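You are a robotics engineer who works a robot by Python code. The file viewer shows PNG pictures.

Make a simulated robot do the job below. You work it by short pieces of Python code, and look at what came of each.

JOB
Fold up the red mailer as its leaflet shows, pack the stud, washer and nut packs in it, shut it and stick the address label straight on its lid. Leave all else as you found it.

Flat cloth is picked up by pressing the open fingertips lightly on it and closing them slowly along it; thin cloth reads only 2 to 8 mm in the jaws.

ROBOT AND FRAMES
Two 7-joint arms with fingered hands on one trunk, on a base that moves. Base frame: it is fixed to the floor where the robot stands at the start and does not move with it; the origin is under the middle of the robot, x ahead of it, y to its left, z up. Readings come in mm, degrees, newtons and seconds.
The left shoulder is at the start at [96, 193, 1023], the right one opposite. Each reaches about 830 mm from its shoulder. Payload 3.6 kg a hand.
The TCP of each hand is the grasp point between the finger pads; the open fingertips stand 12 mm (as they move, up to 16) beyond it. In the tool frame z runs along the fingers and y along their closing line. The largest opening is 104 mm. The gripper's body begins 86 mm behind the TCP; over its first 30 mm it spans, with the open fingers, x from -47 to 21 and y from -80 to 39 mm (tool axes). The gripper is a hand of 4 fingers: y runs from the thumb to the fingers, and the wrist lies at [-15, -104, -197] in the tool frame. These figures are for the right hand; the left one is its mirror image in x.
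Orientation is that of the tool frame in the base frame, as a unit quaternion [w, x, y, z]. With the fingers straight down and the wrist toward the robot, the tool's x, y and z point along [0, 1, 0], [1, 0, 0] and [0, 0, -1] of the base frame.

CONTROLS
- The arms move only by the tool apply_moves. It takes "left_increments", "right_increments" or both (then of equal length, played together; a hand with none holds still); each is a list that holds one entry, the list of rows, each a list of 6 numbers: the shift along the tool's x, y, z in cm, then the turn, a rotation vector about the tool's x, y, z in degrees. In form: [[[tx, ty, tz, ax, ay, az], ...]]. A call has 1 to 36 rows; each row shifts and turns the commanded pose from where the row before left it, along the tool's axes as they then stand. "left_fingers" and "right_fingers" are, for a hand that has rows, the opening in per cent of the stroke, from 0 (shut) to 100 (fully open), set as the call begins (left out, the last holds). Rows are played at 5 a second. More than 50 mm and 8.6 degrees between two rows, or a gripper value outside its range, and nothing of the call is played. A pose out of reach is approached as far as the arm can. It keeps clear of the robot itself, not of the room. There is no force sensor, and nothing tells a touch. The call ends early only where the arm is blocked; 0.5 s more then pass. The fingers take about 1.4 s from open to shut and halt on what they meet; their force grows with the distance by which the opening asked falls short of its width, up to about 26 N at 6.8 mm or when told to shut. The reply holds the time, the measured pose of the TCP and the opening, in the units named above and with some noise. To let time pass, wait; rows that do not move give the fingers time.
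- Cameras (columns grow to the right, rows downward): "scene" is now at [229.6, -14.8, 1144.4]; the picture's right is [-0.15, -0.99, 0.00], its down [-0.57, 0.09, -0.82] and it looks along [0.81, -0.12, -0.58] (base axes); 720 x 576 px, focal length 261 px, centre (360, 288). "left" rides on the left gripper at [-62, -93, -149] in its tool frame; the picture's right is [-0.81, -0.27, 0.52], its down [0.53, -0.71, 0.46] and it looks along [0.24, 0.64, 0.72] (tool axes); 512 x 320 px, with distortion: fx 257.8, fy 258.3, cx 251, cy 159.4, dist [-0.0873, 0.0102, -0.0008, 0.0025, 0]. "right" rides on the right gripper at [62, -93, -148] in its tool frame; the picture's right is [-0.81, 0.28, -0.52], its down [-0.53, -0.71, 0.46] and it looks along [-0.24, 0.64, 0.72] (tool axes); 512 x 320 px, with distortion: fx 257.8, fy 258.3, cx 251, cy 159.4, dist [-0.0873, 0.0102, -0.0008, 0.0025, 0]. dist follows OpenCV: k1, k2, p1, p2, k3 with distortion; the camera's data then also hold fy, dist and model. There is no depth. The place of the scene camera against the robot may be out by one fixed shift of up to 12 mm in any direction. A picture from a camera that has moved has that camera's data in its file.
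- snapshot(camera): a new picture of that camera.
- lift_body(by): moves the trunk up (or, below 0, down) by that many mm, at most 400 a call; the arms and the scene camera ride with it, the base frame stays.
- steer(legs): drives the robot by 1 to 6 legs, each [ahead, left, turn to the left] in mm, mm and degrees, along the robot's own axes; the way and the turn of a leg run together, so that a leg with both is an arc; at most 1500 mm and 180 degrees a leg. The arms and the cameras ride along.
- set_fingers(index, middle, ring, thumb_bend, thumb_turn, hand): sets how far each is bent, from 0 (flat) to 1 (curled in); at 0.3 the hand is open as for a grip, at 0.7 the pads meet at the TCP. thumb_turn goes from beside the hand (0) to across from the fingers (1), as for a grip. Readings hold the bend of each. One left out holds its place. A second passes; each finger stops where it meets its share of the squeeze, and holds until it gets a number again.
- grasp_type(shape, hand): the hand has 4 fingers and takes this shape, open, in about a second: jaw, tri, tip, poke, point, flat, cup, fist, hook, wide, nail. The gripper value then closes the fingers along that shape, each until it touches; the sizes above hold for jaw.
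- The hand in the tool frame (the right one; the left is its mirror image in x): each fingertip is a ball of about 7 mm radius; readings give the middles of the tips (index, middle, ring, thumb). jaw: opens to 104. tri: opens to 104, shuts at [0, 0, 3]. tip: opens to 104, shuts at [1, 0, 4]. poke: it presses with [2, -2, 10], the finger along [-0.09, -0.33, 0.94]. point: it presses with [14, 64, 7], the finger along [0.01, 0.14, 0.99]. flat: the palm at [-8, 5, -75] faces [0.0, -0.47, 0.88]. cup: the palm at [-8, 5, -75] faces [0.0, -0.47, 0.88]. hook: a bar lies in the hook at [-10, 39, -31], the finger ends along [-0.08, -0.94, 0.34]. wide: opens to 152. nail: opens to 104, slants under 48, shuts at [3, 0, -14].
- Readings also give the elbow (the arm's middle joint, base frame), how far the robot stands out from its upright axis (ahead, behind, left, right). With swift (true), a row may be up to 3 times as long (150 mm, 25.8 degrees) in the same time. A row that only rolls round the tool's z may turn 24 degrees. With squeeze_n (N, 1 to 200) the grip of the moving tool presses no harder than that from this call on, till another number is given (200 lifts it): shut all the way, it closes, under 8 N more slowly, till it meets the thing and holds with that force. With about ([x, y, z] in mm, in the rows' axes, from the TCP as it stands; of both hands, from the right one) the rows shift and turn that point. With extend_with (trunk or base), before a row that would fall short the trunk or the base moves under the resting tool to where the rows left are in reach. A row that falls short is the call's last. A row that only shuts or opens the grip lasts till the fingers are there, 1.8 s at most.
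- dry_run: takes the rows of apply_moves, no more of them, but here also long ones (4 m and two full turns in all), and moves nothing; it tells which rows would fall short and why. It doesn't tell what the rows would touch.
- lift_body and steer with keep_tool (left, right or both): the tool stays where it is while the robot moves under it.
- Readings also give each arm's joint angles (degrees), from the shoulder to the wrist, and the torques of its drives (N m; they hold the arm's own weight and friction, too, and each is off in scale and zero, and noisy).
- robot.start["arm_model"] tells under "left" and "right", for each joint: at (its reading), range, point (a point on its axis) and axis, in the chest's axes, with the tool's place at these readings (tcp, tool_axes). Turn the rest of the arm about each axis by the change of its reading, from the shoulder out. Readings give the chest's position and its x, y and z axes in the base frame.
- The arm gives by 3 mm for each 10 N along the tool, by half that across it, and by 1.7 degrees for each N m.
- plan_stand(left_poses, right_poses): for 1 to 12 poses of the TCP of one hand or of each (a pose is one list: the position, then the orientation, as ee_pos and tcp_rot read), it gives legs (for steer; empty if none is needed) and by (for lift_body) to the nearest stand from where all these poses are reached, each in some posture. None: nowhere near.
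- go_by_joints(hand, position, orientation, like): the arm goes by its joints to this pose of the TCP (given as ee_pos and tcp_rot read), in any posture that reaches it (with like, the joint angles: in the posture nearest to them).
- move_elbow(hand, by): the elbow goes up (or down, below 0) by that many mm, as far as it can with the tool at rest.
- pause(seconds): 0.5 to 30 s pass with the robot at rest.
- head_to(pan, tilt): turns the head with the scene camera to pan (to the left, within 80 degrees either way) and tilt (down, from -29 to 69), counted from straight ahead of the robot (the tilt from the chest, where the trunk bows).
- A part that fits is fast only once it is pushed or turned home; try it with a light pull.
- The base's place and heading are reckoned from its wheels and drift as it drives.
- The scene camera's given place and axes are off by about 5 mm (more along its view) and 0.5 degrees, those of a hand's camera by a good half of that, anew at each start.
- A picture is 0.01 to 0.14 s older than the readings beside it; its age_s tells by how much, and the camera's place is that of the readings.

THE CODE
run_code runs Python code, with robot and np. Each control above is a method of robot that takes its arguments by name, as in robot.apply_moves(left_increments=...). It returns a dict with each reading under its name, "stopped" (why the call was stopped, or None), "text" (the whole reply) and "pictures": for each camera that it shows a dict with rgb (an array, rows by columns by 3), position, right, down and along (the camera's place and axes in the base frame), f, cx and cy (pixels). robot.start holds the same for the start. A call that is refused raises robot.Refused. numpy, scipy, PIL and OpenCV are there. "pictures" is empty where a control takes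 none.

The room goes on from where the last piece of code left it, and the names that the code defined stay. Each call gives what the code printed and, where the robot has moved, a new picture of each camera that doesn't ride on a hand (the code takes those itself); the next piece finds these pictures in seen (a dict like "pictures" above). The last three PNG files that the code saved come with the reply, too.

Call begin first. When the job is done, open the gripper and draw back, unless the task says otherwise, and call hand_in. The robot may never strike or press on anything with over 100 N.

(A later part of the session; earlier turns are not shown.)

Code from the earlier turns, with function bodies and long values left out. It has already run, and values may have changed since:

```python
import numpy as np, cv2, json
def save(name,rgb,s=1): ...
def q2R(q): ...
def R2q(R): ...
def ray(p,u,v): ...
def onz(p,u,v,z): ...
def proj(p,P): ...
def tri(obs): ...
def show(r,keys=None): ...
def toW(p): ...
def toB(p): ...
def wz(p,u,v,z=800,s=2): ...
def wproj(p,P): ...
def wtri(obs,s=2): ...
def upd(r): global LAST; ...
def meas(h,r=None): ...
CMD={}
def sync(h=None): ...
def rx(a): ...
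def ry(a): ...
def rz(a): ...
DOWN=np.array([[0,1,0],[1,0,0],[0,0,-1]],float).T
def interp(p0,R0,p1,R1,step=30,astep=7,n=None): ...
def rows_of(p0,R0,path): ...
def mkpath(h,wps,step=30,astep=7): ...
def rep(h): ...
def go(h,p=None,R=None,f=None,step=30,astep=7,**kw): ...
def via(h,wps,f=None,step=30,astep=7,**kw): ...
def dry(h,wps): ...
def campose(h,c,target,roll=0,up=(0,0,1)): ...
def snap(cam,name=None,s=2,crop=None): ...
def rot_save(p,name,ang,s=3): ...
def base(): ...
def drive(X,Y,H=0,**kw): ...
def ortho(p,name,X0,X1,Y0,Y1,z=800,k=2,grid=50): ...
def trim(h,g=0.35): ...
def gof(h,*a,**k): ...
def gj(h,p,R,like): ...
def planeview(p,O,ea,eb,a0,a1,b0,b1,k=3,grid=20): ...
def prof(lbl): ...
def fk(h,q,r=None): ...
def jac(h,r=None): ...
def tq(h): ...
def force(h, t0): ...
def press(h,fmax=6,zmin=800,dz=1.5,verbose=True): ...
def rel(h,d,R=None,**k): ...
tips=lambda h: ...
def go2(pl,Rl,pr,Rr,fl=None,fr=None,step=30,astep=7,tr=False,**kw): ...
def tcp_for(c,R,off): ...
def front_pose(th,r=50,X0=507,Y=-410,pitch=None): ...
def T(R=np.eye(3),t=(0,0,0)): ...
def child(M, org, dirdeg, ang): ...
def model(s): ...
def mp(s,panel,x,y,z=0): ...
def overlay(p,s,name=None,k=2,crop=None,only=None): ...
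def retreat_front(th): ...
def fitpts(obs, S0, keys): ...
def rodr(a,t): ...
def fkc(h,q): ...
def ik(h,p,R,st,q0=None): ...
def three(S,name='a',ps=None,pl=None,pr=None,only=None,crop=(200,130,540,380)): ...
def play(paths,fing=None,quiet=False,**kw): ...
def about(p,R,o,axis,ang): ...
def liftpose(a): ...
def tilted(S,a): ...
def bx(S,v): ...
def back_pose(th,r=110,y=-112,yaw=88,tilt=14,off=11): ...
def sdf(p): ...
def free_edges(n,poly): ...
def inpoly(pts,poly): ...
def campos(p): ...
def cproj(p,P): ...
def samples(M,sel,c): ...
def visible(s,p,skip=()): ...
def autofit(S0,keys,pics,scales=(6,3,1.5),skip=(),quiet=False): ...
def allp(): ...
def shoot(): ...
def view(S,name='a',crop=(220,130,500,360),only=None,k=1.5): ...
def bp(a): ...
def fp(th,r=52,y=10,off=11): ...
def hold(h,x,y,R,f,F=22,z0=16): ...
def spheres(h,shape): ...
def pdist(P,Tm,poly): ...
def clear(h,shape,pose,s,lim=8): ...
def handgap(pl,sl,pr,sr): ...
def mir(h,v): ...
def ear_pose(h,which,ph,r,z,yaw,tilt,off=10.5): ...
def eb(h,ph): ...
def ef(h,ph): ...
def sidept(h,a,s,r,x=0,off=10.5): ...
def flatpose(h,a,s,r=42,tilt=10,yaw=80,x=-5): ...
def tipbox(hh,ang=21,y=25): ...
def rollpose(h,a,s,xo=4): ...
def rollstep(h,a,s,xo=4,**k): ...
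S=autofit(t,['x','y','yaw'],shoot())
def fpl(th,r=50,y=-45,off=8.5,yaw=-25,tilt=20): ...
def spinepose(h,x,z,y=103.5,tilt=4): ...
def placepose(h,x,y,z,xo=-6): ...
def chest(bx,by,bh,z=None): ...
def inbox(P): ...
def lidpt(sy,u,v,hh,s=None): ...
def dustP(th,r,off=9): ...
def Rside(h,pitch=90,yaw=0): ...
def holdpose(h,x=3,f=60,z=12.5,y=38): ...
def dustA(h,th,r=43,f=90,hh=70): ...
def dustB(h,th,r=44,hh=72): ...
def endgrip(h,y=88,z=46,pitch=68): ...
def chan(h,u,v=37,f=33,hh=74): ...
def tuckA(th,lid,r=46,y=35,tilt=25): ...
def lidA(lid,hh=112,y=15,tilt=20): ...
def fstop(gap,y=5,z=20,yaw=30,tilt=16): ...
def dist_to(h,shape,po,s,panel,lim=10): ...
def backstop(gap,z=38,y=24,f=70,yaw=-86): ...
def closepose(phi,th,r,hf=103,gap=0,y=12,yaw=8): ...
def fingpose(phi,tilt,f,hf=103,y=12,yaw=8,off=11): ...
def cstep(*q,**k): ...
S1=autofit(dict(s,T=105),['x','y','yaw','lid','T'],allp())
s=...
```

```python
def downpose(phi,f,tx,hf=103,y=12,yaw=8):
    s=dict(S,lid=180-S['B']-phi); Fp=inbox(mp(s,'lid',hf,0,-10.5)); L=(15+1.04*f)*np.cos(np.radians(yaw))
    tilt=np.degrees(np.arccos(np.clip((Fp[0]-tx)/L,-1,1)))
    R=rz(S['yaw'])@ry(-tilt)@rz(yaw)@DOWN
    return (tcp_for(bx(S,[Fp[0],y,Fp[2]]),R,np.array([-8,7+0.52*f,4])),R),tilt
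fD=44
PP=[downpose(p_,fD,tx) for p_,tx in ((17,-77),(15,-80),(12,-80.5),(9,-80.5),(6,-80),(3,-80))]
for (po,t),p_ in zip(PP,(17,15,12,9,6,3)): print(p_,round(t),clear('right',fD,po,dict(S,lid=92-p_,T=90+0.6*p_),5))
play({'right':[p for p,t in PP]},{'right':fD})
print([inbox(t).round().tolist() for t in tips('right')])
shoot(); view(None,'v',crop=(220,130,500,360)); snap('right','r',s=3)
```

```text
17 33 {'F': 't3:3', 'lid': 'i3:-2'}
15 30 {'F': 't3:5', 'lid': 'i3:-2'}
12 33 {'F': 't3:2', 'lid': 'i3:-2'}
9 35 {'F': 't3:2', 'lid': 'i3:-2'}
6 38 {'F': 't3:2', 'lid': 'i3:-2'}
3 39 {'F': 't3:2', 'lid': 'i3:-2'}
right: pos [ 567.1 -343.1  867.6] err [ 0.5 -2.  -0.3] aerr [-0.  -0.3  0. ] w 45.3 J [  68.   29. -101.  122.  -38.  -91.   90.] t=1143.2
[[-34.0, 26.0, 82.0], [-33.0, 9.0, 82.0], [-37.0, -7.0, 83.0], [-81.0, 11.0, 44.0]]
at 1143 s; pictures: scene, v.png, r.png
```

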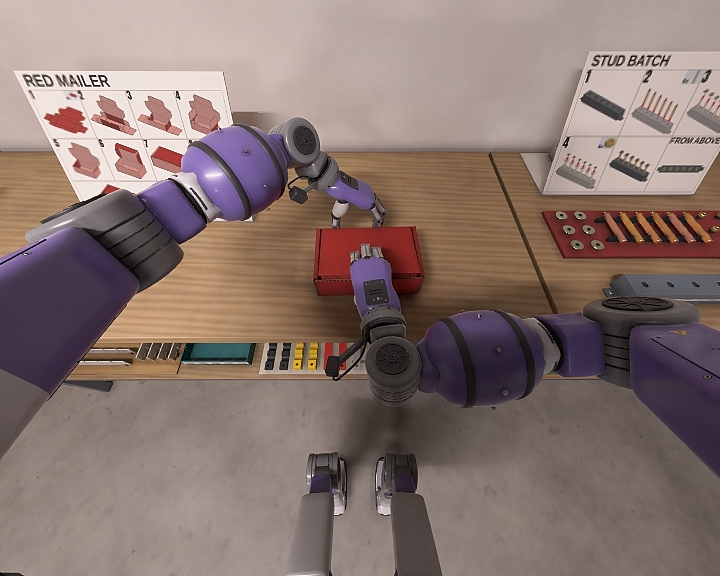

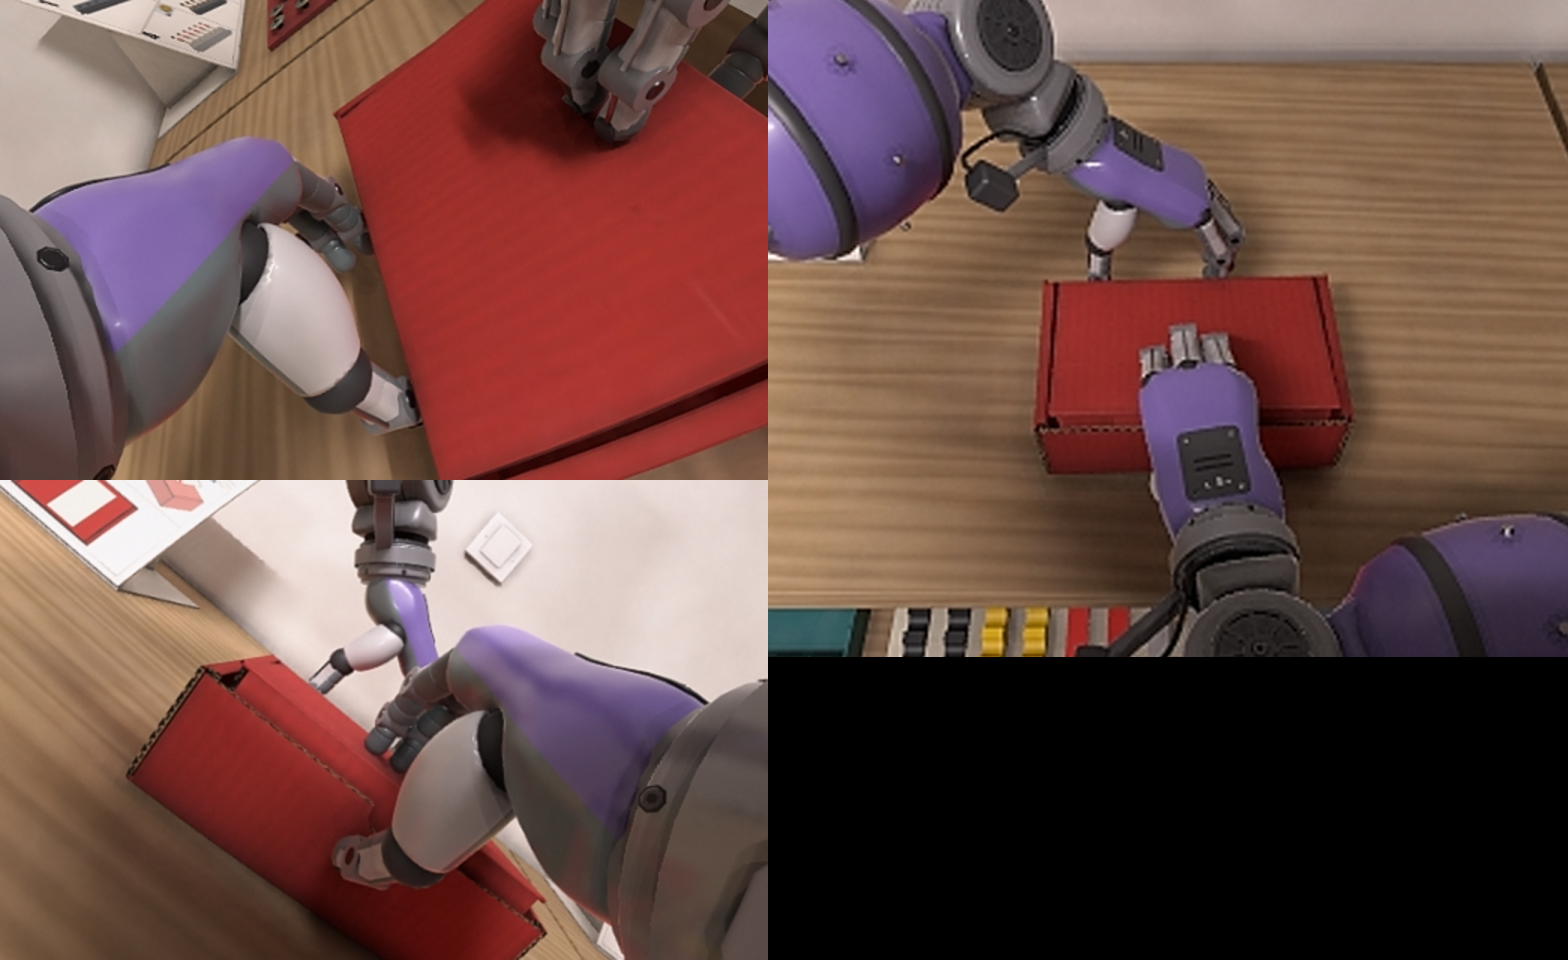

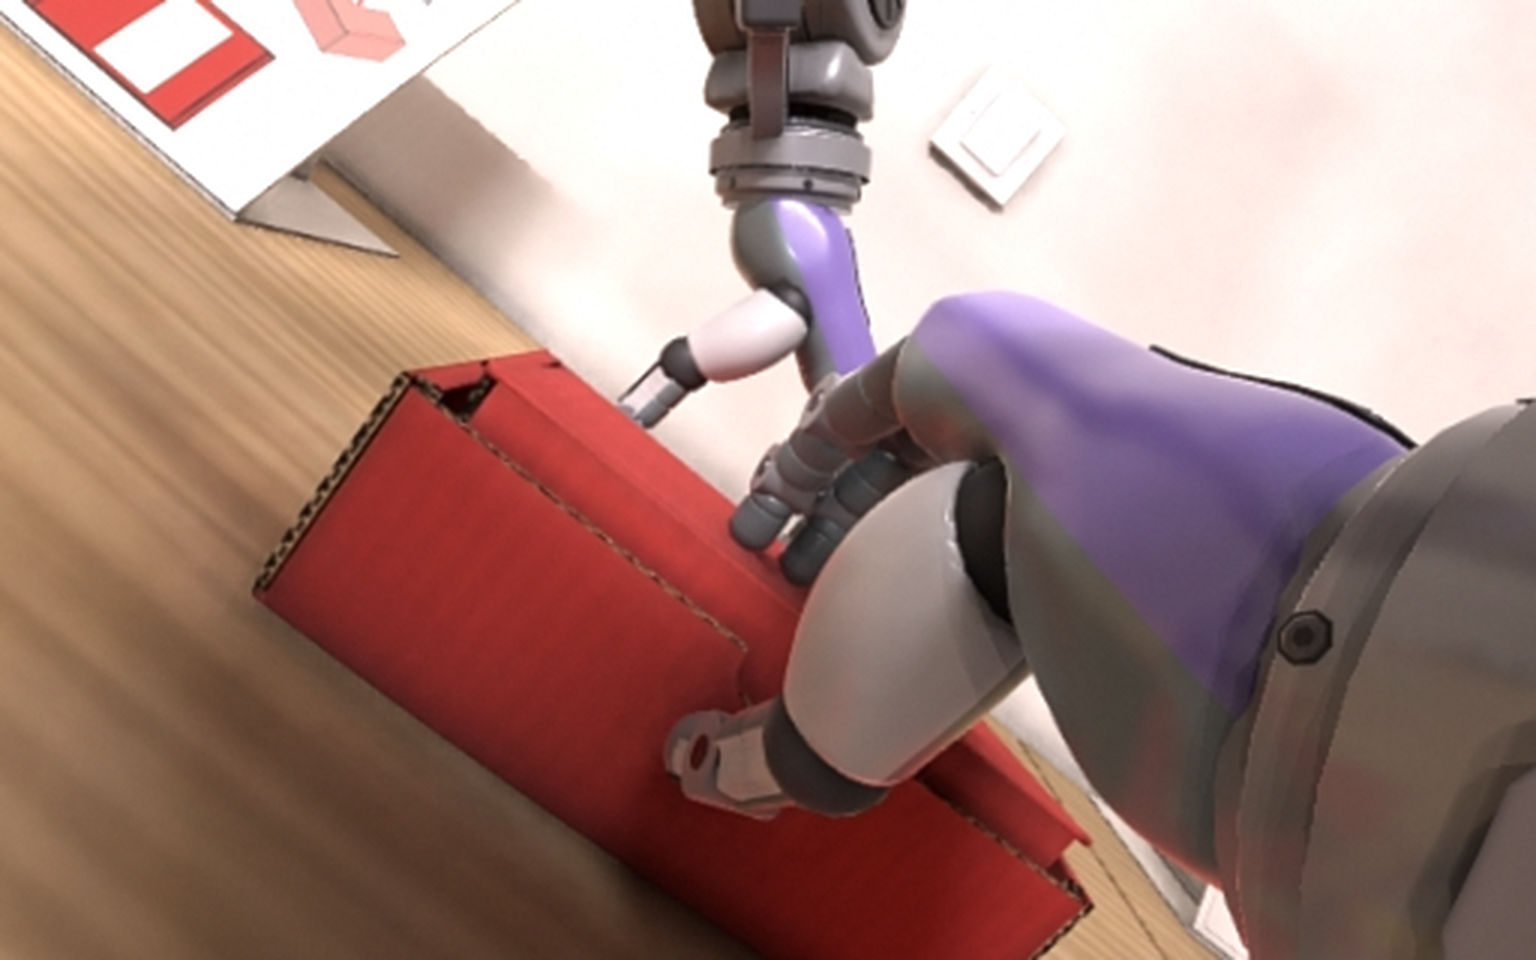

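```python
import inspect
print(S)
rep('right');rep('left')
shoot()
view(None,'v.png')
```

```text
{'x': 626.5, 'y': -356.2, 'yaw': 0.7, 'F': 88, 'B': 88, 'lid': 47, 'DR': 92.5, 'T': 69, 'BR': 92.6, 'FR': 95.8, 'BL': 93.6, 'FL': 96.4, 'roll': 0, 'R': 90, 'R1': 89.5, 'R2': 89.5, 'L': 90, 'L1': 89.5, 'L2': 89.5, 'DL': 94}
right: pos [ 567.1 -343.1  867.6] err [ 0.5 -2.  -0.3] aerr [-0.  -0.3  0. ] w 45.3 J [  68.   29. -101.  122.  -38.  -91.   90.] t=1143.2
left: pos [ 710.1 -332.5  843.9] err [-0.  -0.7 -0.4] aerr [ 0.1 -0.   0.2] w 74.0 J [ 87.  19. -69.  60.  92. -62. -56.] t=1143.2
at 1143 s; pictures: v.png.png
```

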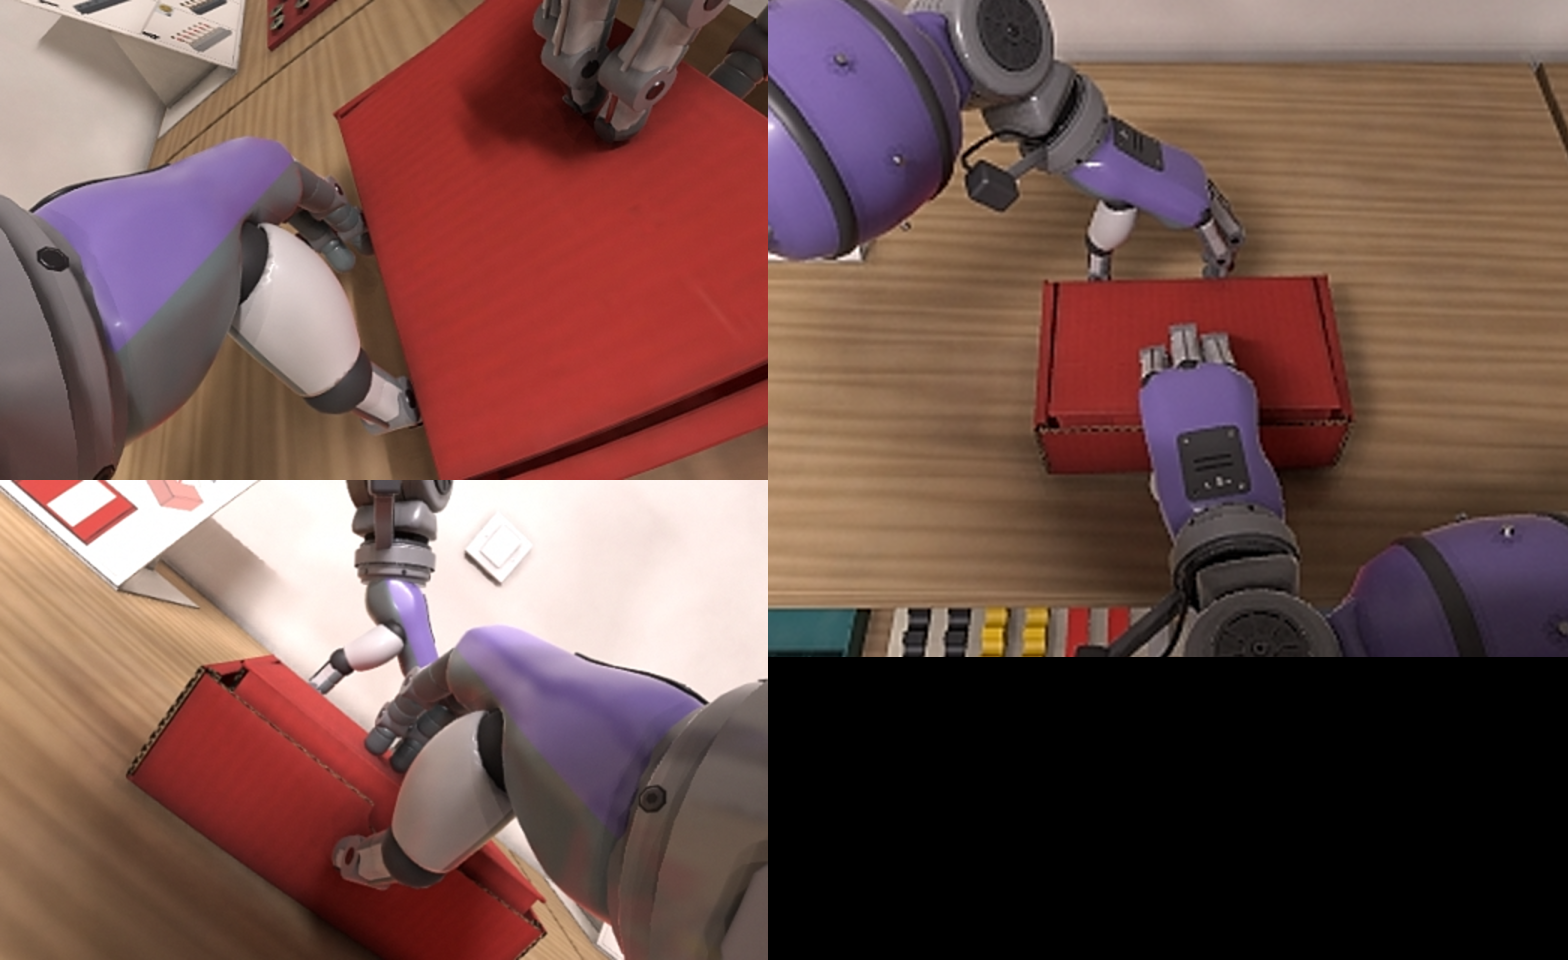

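```python
print([inbox(t).round(1) for t in tips('right')])
t0=tq('right')
for i in range(5):
    rel('right',[0,0,-1.5]) if False else go('right',CMD['right'][0]-[0,0,1.5],quiet=True)
    print(np.round(meas('right')[0],1),np.round(force('right',t0),1),[round(inbox(t)[2],1) for t in tips('right')])
shoot(); view(None,'v')
```

```text
[array([-34.5,  25.7,  81.6]), array([-33. ,   8.7,  81.7]), array([-36.9,  -7. ,  83.1]), array([-81.1,  10.7,  43.8])]
[ 566.6 -344.5  866. ] [-1.1 -2.   1.2] [np.float64(78.6), np.float64(80.1), np.float64(81.6), np.float64(42.3)]
[ 566.4 -342.8  864.8] [ 1.1 -0.   0.5] [np.float64(77.8), np.float64(78.7), np.float64(80.1), np.float64(40.8)]
[ 566.3 -342.8  864.3] [0.9 0.1 0.1] [np.float64(76.5), np.float64(77.2), np.float64(78.6), np.float64(39.3)]
[ 567.2 -342.3  863. ] [-0.7 -0.8  2.5] [np.float64(75.0), np.float64(75.7), np.float64(77.1), np.float64(37.8)]
[ 567.6 -344.   861.9] [ 1.   0.1 -0.3] [np.float64(73.5), np.float64(74.5), np.float64(75.6), np.float64(36.3)]
at 1147 s; pictures: scene, v.png
```

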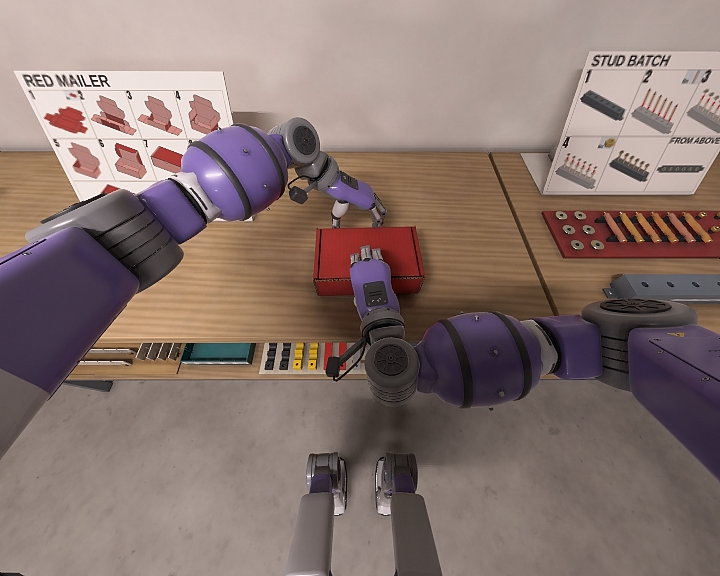

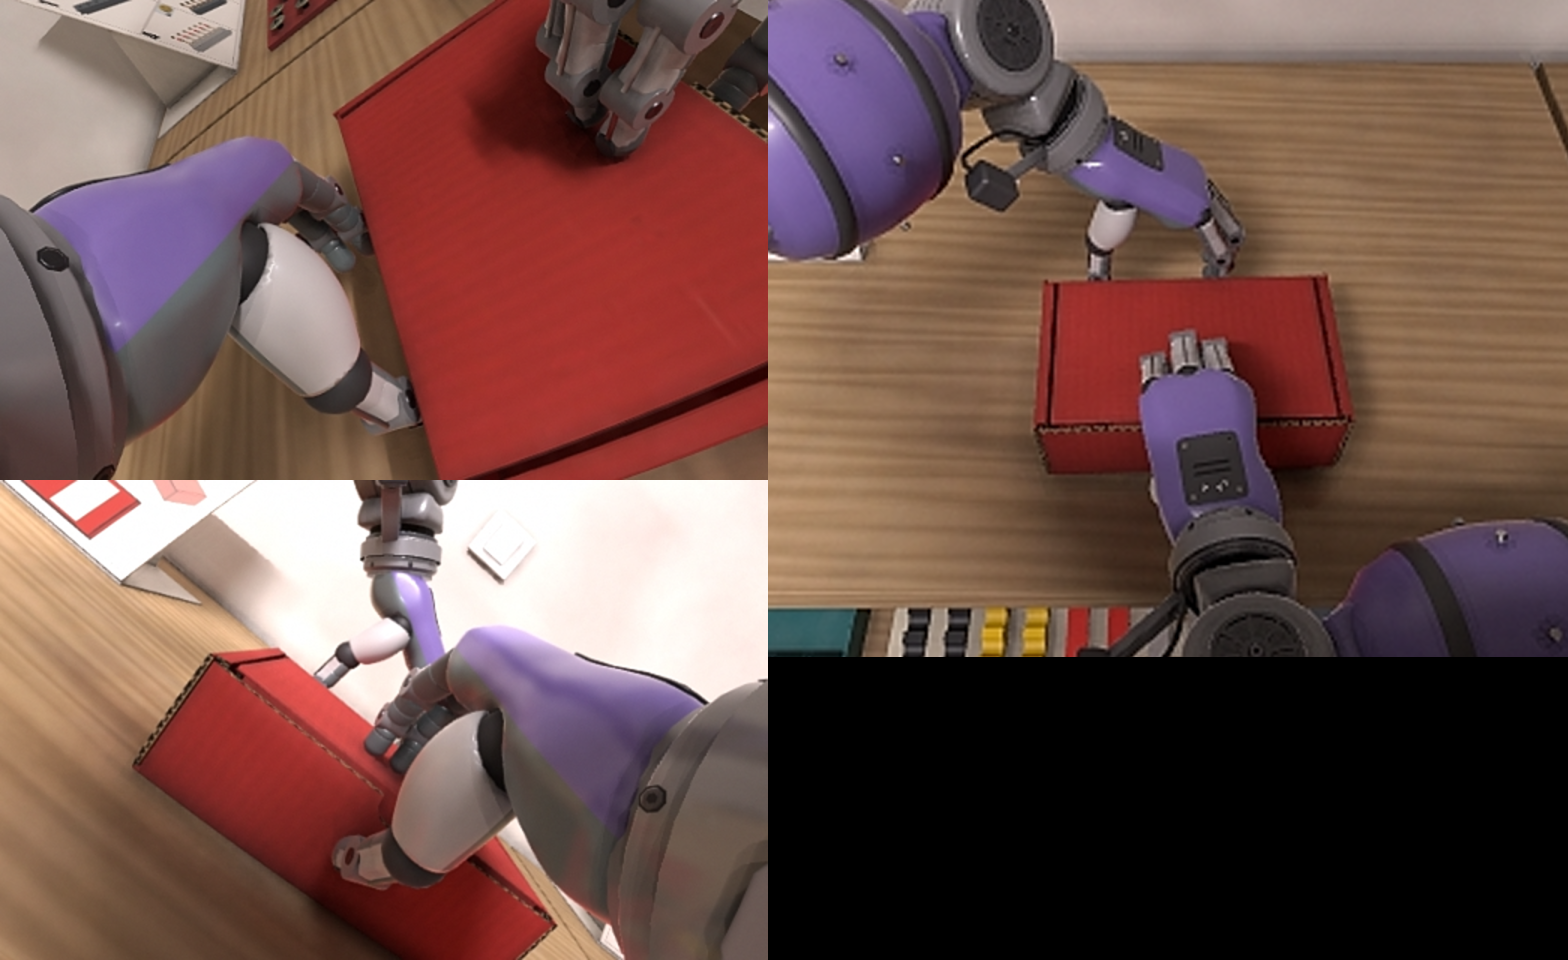

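```python
for i in range(5):
    go('right',CMD['right'][0]-[0,0,1.2],quiet=True)
    F=force('right',t0)
    print(np.round(CMD['right'][0][2],1),np.round(meas('right')[0],1),np.round(F,1),[float(round(inbox(t)[2],1)) for t in tips('right')])
    if F[2]<-3.5: break
shoot(); view(None,'v')
```

```text
859.2 [ 567.1 -342.9  859.8] [ 0.4 -0.1  0.3] [71.5, 72.3, 74.4, 35.1]
858.0 [ 566.  -342.2  859.4] [1.  0.1 0.1] [70.2, 71.6, 73.2, 33.9]
856.8 [ 567.7 -343.5  857.5] [1.5 0.2 0.6] [69.0, 70.4, 72.0, 32.7]
855.6 [ 568.  -342.7  855.7] [-0.4 -1.8  1.6] [67.8, 68.8, 70.8, 31.5]
854.4 [ 567.7 -342.7  855.5] [ 1.1  0.2 -0.7] [66.6, 67.8, 69.6, 30.3]
at 1149 s; pictures: scene, v.png
```

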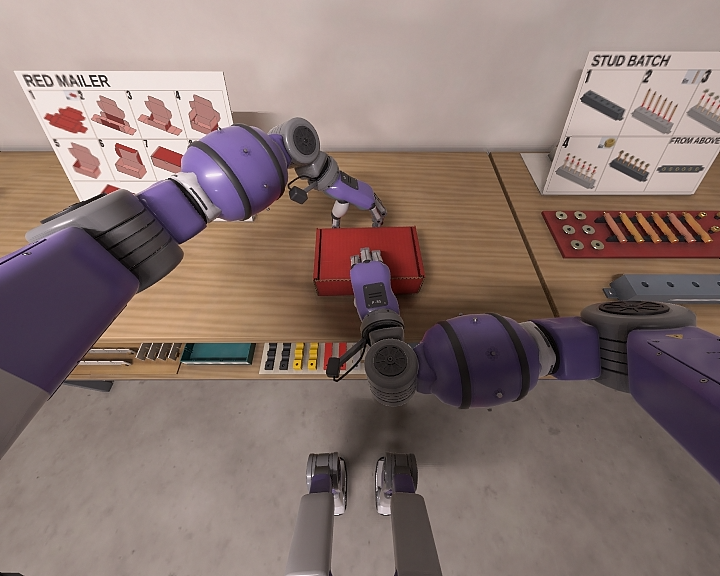

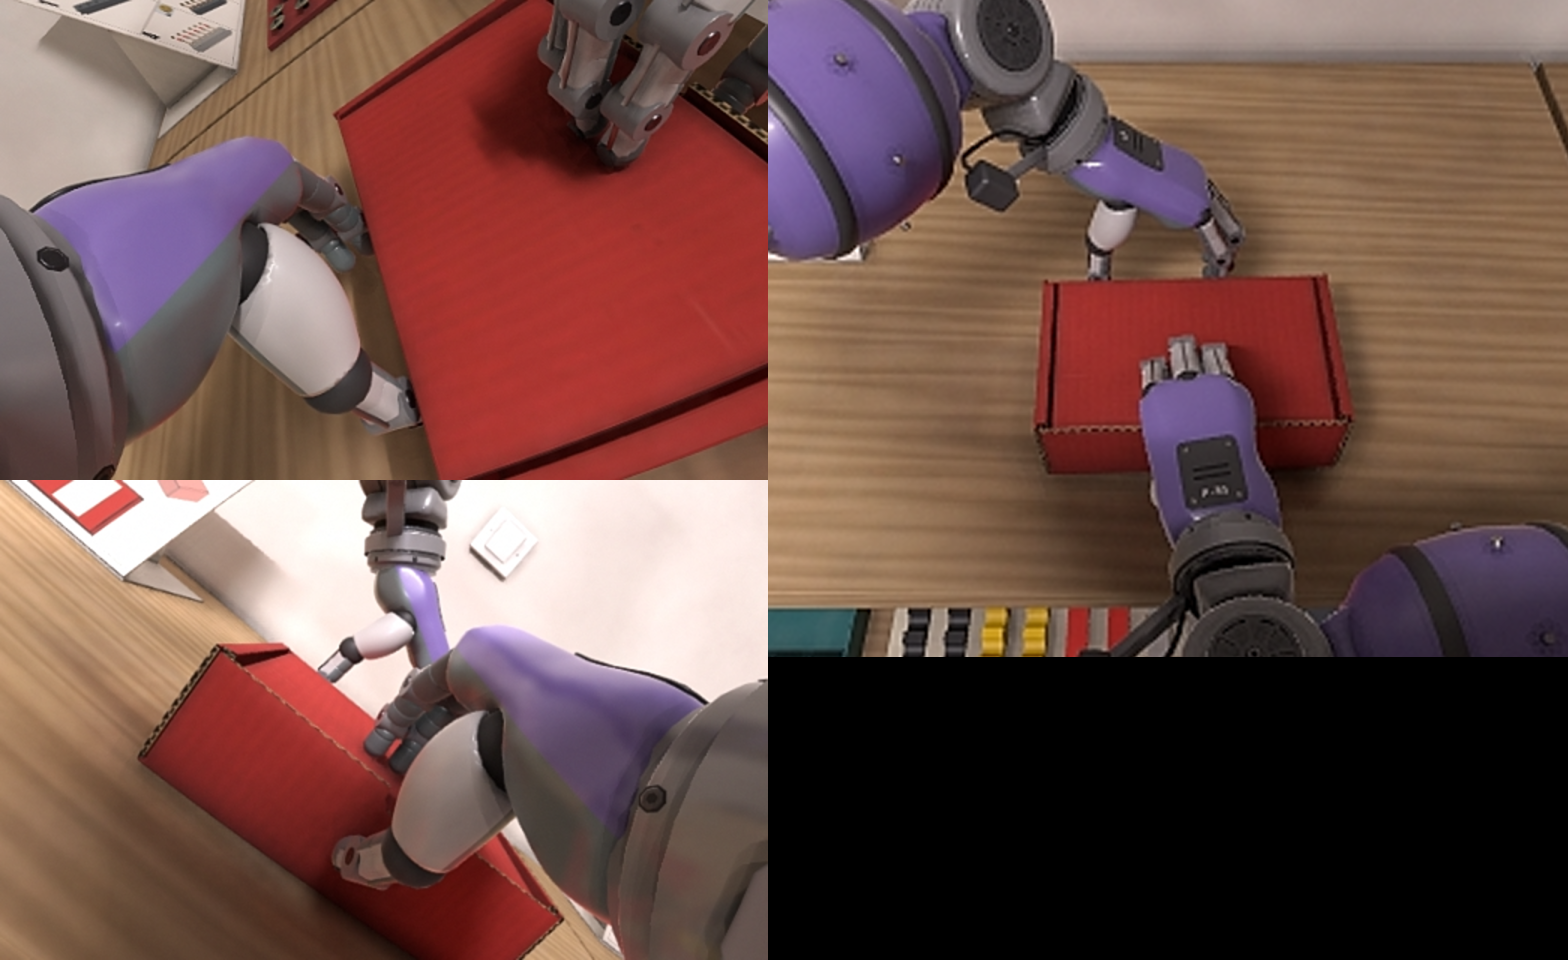

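```python
p,R=CMD['right']
via('right',[(p+[-2,0,20],R),(p+[-8,0,28],R)],step=6)
shoot(); view(None,'v')
r=robot.pause(seconds=20); upd(r)
shoot(); view(None,'v2')
```

```text
right: pos [ 559.4 -342.5  881.1] err [ 0.8 -1.4 -1.3] aerr [ 0.  -0.2  0.2] w 45.1 J [  68.   30. -101.  125.  -38.  -93.   87.] t=1150.9
at 1171 s; pictures: scene, v.png, v2.png
```

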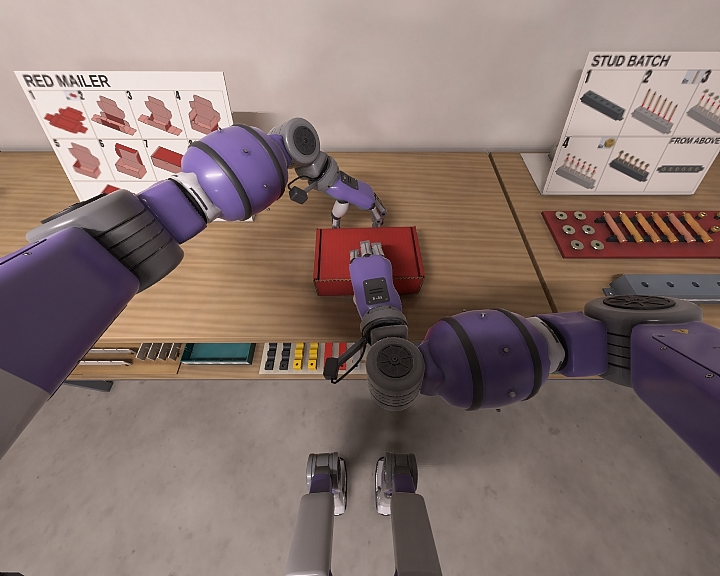

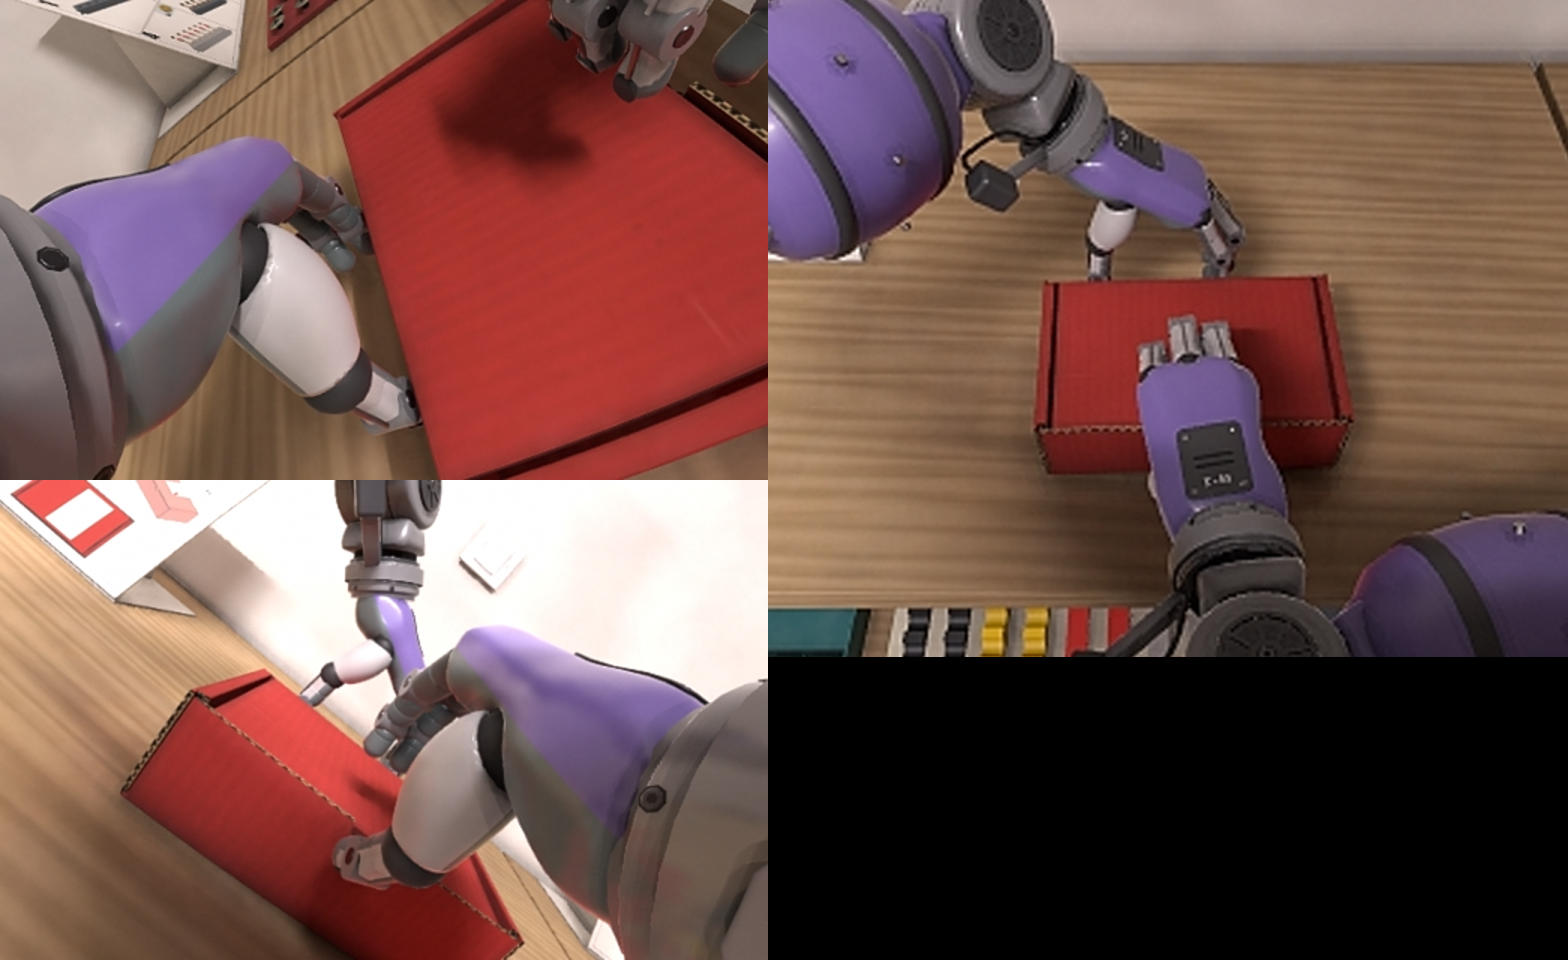

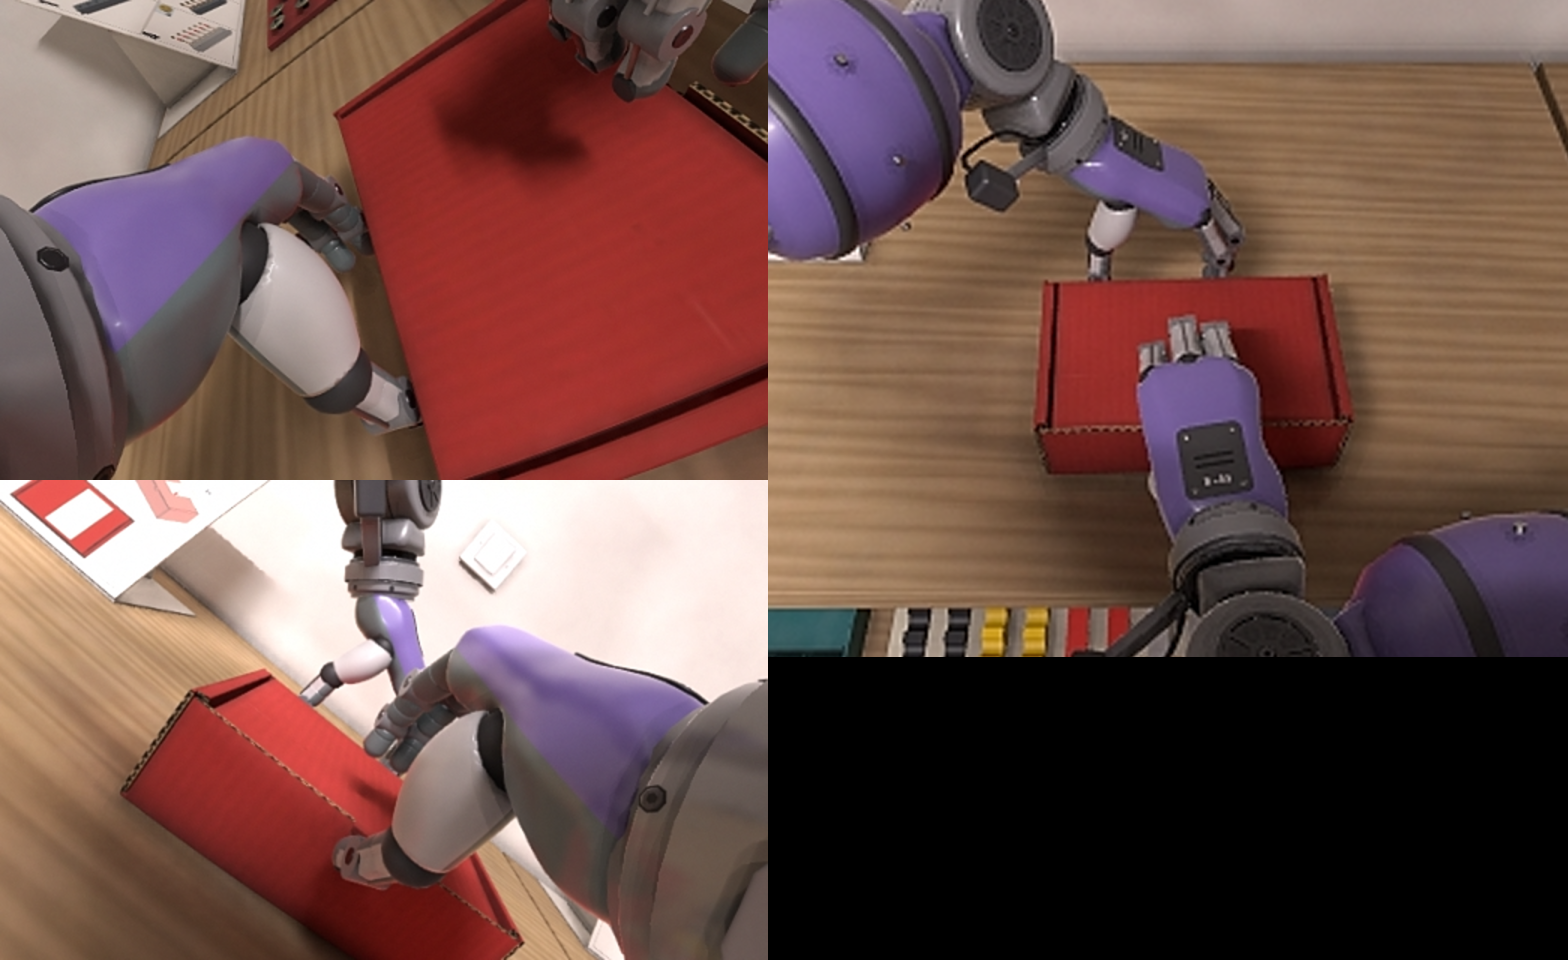

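```python
p,R=CMD['right']
via('right',[(p+[-15,0,40],R),(p+[-25,-30,100],R)],step=15)
p,R=CMD['left']
via('left',[(p+[18,0,0],R),(p+[22,0,50],R),(p+[10,20,110],R)],step=10)
shoot()
S.update(lid=94,T=88,DL=90,DR=90)
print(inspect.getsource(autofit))
view(None,'v')
```

```text
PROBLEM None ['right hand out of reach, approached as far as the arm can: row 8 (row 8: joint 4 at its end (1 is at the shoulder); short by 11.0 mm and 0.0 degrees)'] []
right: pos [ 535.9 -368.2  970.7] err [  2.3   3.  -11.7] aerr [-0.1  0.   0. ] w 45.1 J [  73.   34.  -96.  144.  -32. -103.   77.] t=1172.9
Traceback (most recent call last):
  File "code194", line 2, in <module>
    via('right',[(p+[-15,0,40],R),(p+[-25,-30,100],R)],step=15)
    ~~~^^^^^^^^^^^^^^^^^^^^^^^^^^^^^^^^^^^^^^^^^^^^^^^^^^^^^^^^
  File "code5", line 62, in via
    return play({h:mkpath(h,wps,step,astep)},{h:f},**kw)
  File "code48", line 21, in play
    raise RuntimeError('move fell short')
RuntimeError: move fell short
at 1173 s; pictures: scene
```

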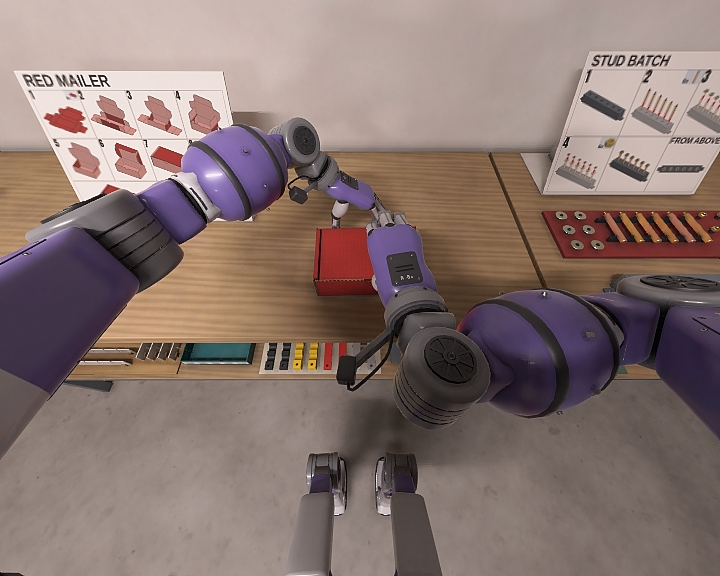

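```python
p,R=CMD['left']
via('left',[(p+[18,0,0],R),(p+[22,0,50],R),(p+[10,20,110],R)],step=10)
wp=[(np.array([575,-420,965.]),rz(30)@ry(-15)@DOWN),(np.array([570,-520,945.]),rz(86)@DOWN)]
print(dry('right',wp))
via('right',wp); 
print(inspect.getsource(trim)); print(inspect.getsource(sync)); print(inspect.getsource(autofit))
via('left',[(np.array([620,-190,950.]),rz(-88)@DOWN)])
shoot()
S.update(lid=94,T=88,DL=90,DR=90)
view(None,'v')
```

```text
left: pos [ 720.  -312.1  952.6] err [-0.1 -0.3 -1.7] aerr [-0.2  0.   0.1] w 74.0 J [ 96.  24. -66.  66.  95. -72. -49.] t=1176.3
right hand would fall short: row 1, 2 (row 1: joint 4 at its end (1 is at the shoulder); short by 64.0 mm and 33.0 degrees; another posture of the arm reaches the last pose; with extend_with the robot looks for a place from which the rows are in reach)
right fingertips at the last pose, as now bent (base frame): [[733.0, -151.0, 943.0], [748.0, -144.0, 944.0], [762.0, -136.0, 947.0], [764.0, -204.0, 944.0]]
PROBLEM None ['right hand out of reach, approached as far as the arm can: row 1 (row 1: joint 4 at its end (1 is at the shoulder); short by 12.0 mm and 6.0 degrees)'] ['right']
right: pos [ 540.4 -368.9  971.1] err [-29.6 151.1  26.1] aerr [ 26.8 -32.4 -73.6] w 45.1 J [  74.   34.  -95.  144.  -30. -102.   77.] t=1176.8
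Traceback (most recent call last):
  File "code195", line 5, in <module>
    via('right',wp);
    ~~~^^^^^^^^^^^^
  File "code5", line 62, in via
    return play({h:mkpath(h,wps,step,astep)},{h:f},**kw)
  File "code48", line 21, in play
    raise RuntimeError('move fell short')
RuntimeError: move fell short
at 1177 s; pictures: scene
```

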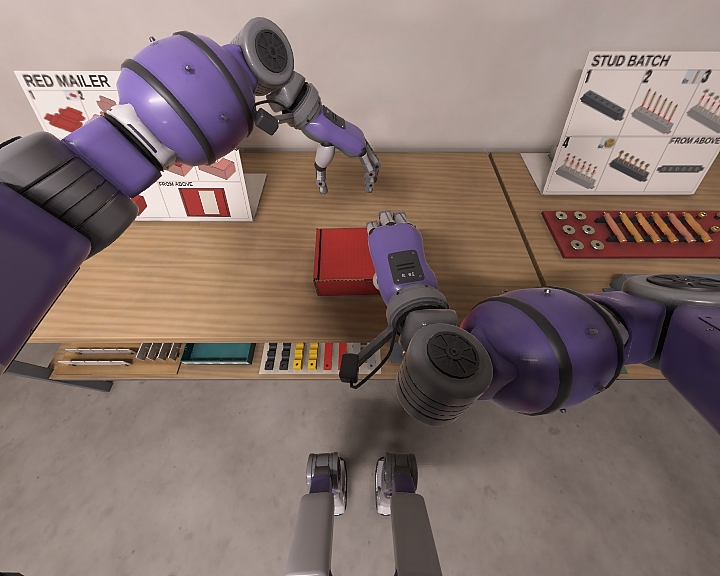

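```python
p,R=CMD['right']
wp=[(p+[70,-20,0],R),(np.array([640,-450,965.]),rz(40)@ry(-15)@DOWN),(np.array([620,-520,950.]),rz(86)@DOWN)]
print(dry('right',wp))
```

```text
every row is in reach
right fingertips at the last pose, as now bent (base frame): [[774.0, -128.0, 947.0], [790.0, -121.0, 947.0], [804.0, -113.0, 950.0], [806.0, -180.0, 948.0]]
at 1177 s; pictures: scene
```

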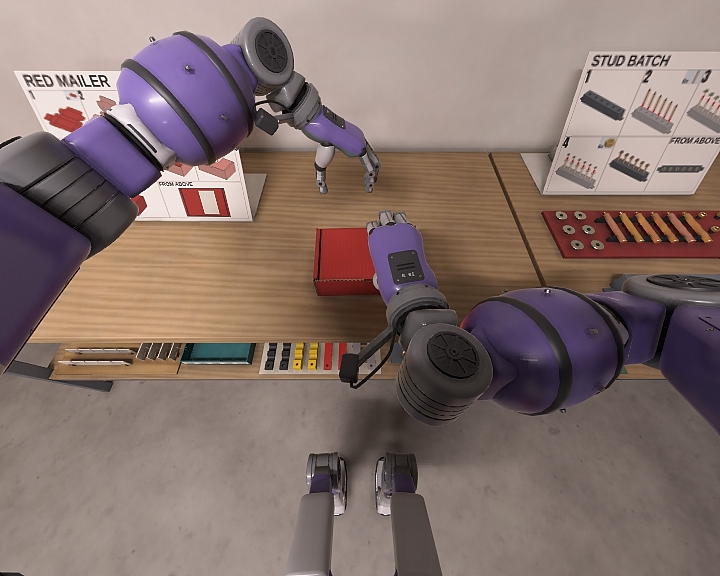

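```python
via('left',[(np.array([640,-215,950.]),rz(-88)@DOWN)])
via('right',wp,f=70); sync()
shoot()
S.update(lid=94,T=88,DL=90,DR=90)
S2=autofit(S,['x','y','yaw','lid','F','B'],allp(),scales=(3,1.5))
view(None,'v'); view(S2,'v2')
```

```text
left: pos [ 638.5 -216.2  949.4] err [-1.5 -1.2 -0.6] aerr [-0.4 -0.3 -0.3] w 74.0 J [ 88.  47. -64.  93. 100. -72. -49.] t=1178.2
right: pos [ 618.4 -518.6  951.5] err [-1.6  1.4  1.5] aerr [ 0.1 -0.  -0.1] w 71.2 J [ 114.   57. -100.   96.  121.  -57.  -60.] t=1181.7
{'x': 627.9, 'y': -354.9, 'yaw': 0.7, 'lid': 95.9, 'F': 90.8, 'B': 90.0} inliers 227 / 383
at 1182 s; pictures: scene, v.png, v2.png
```

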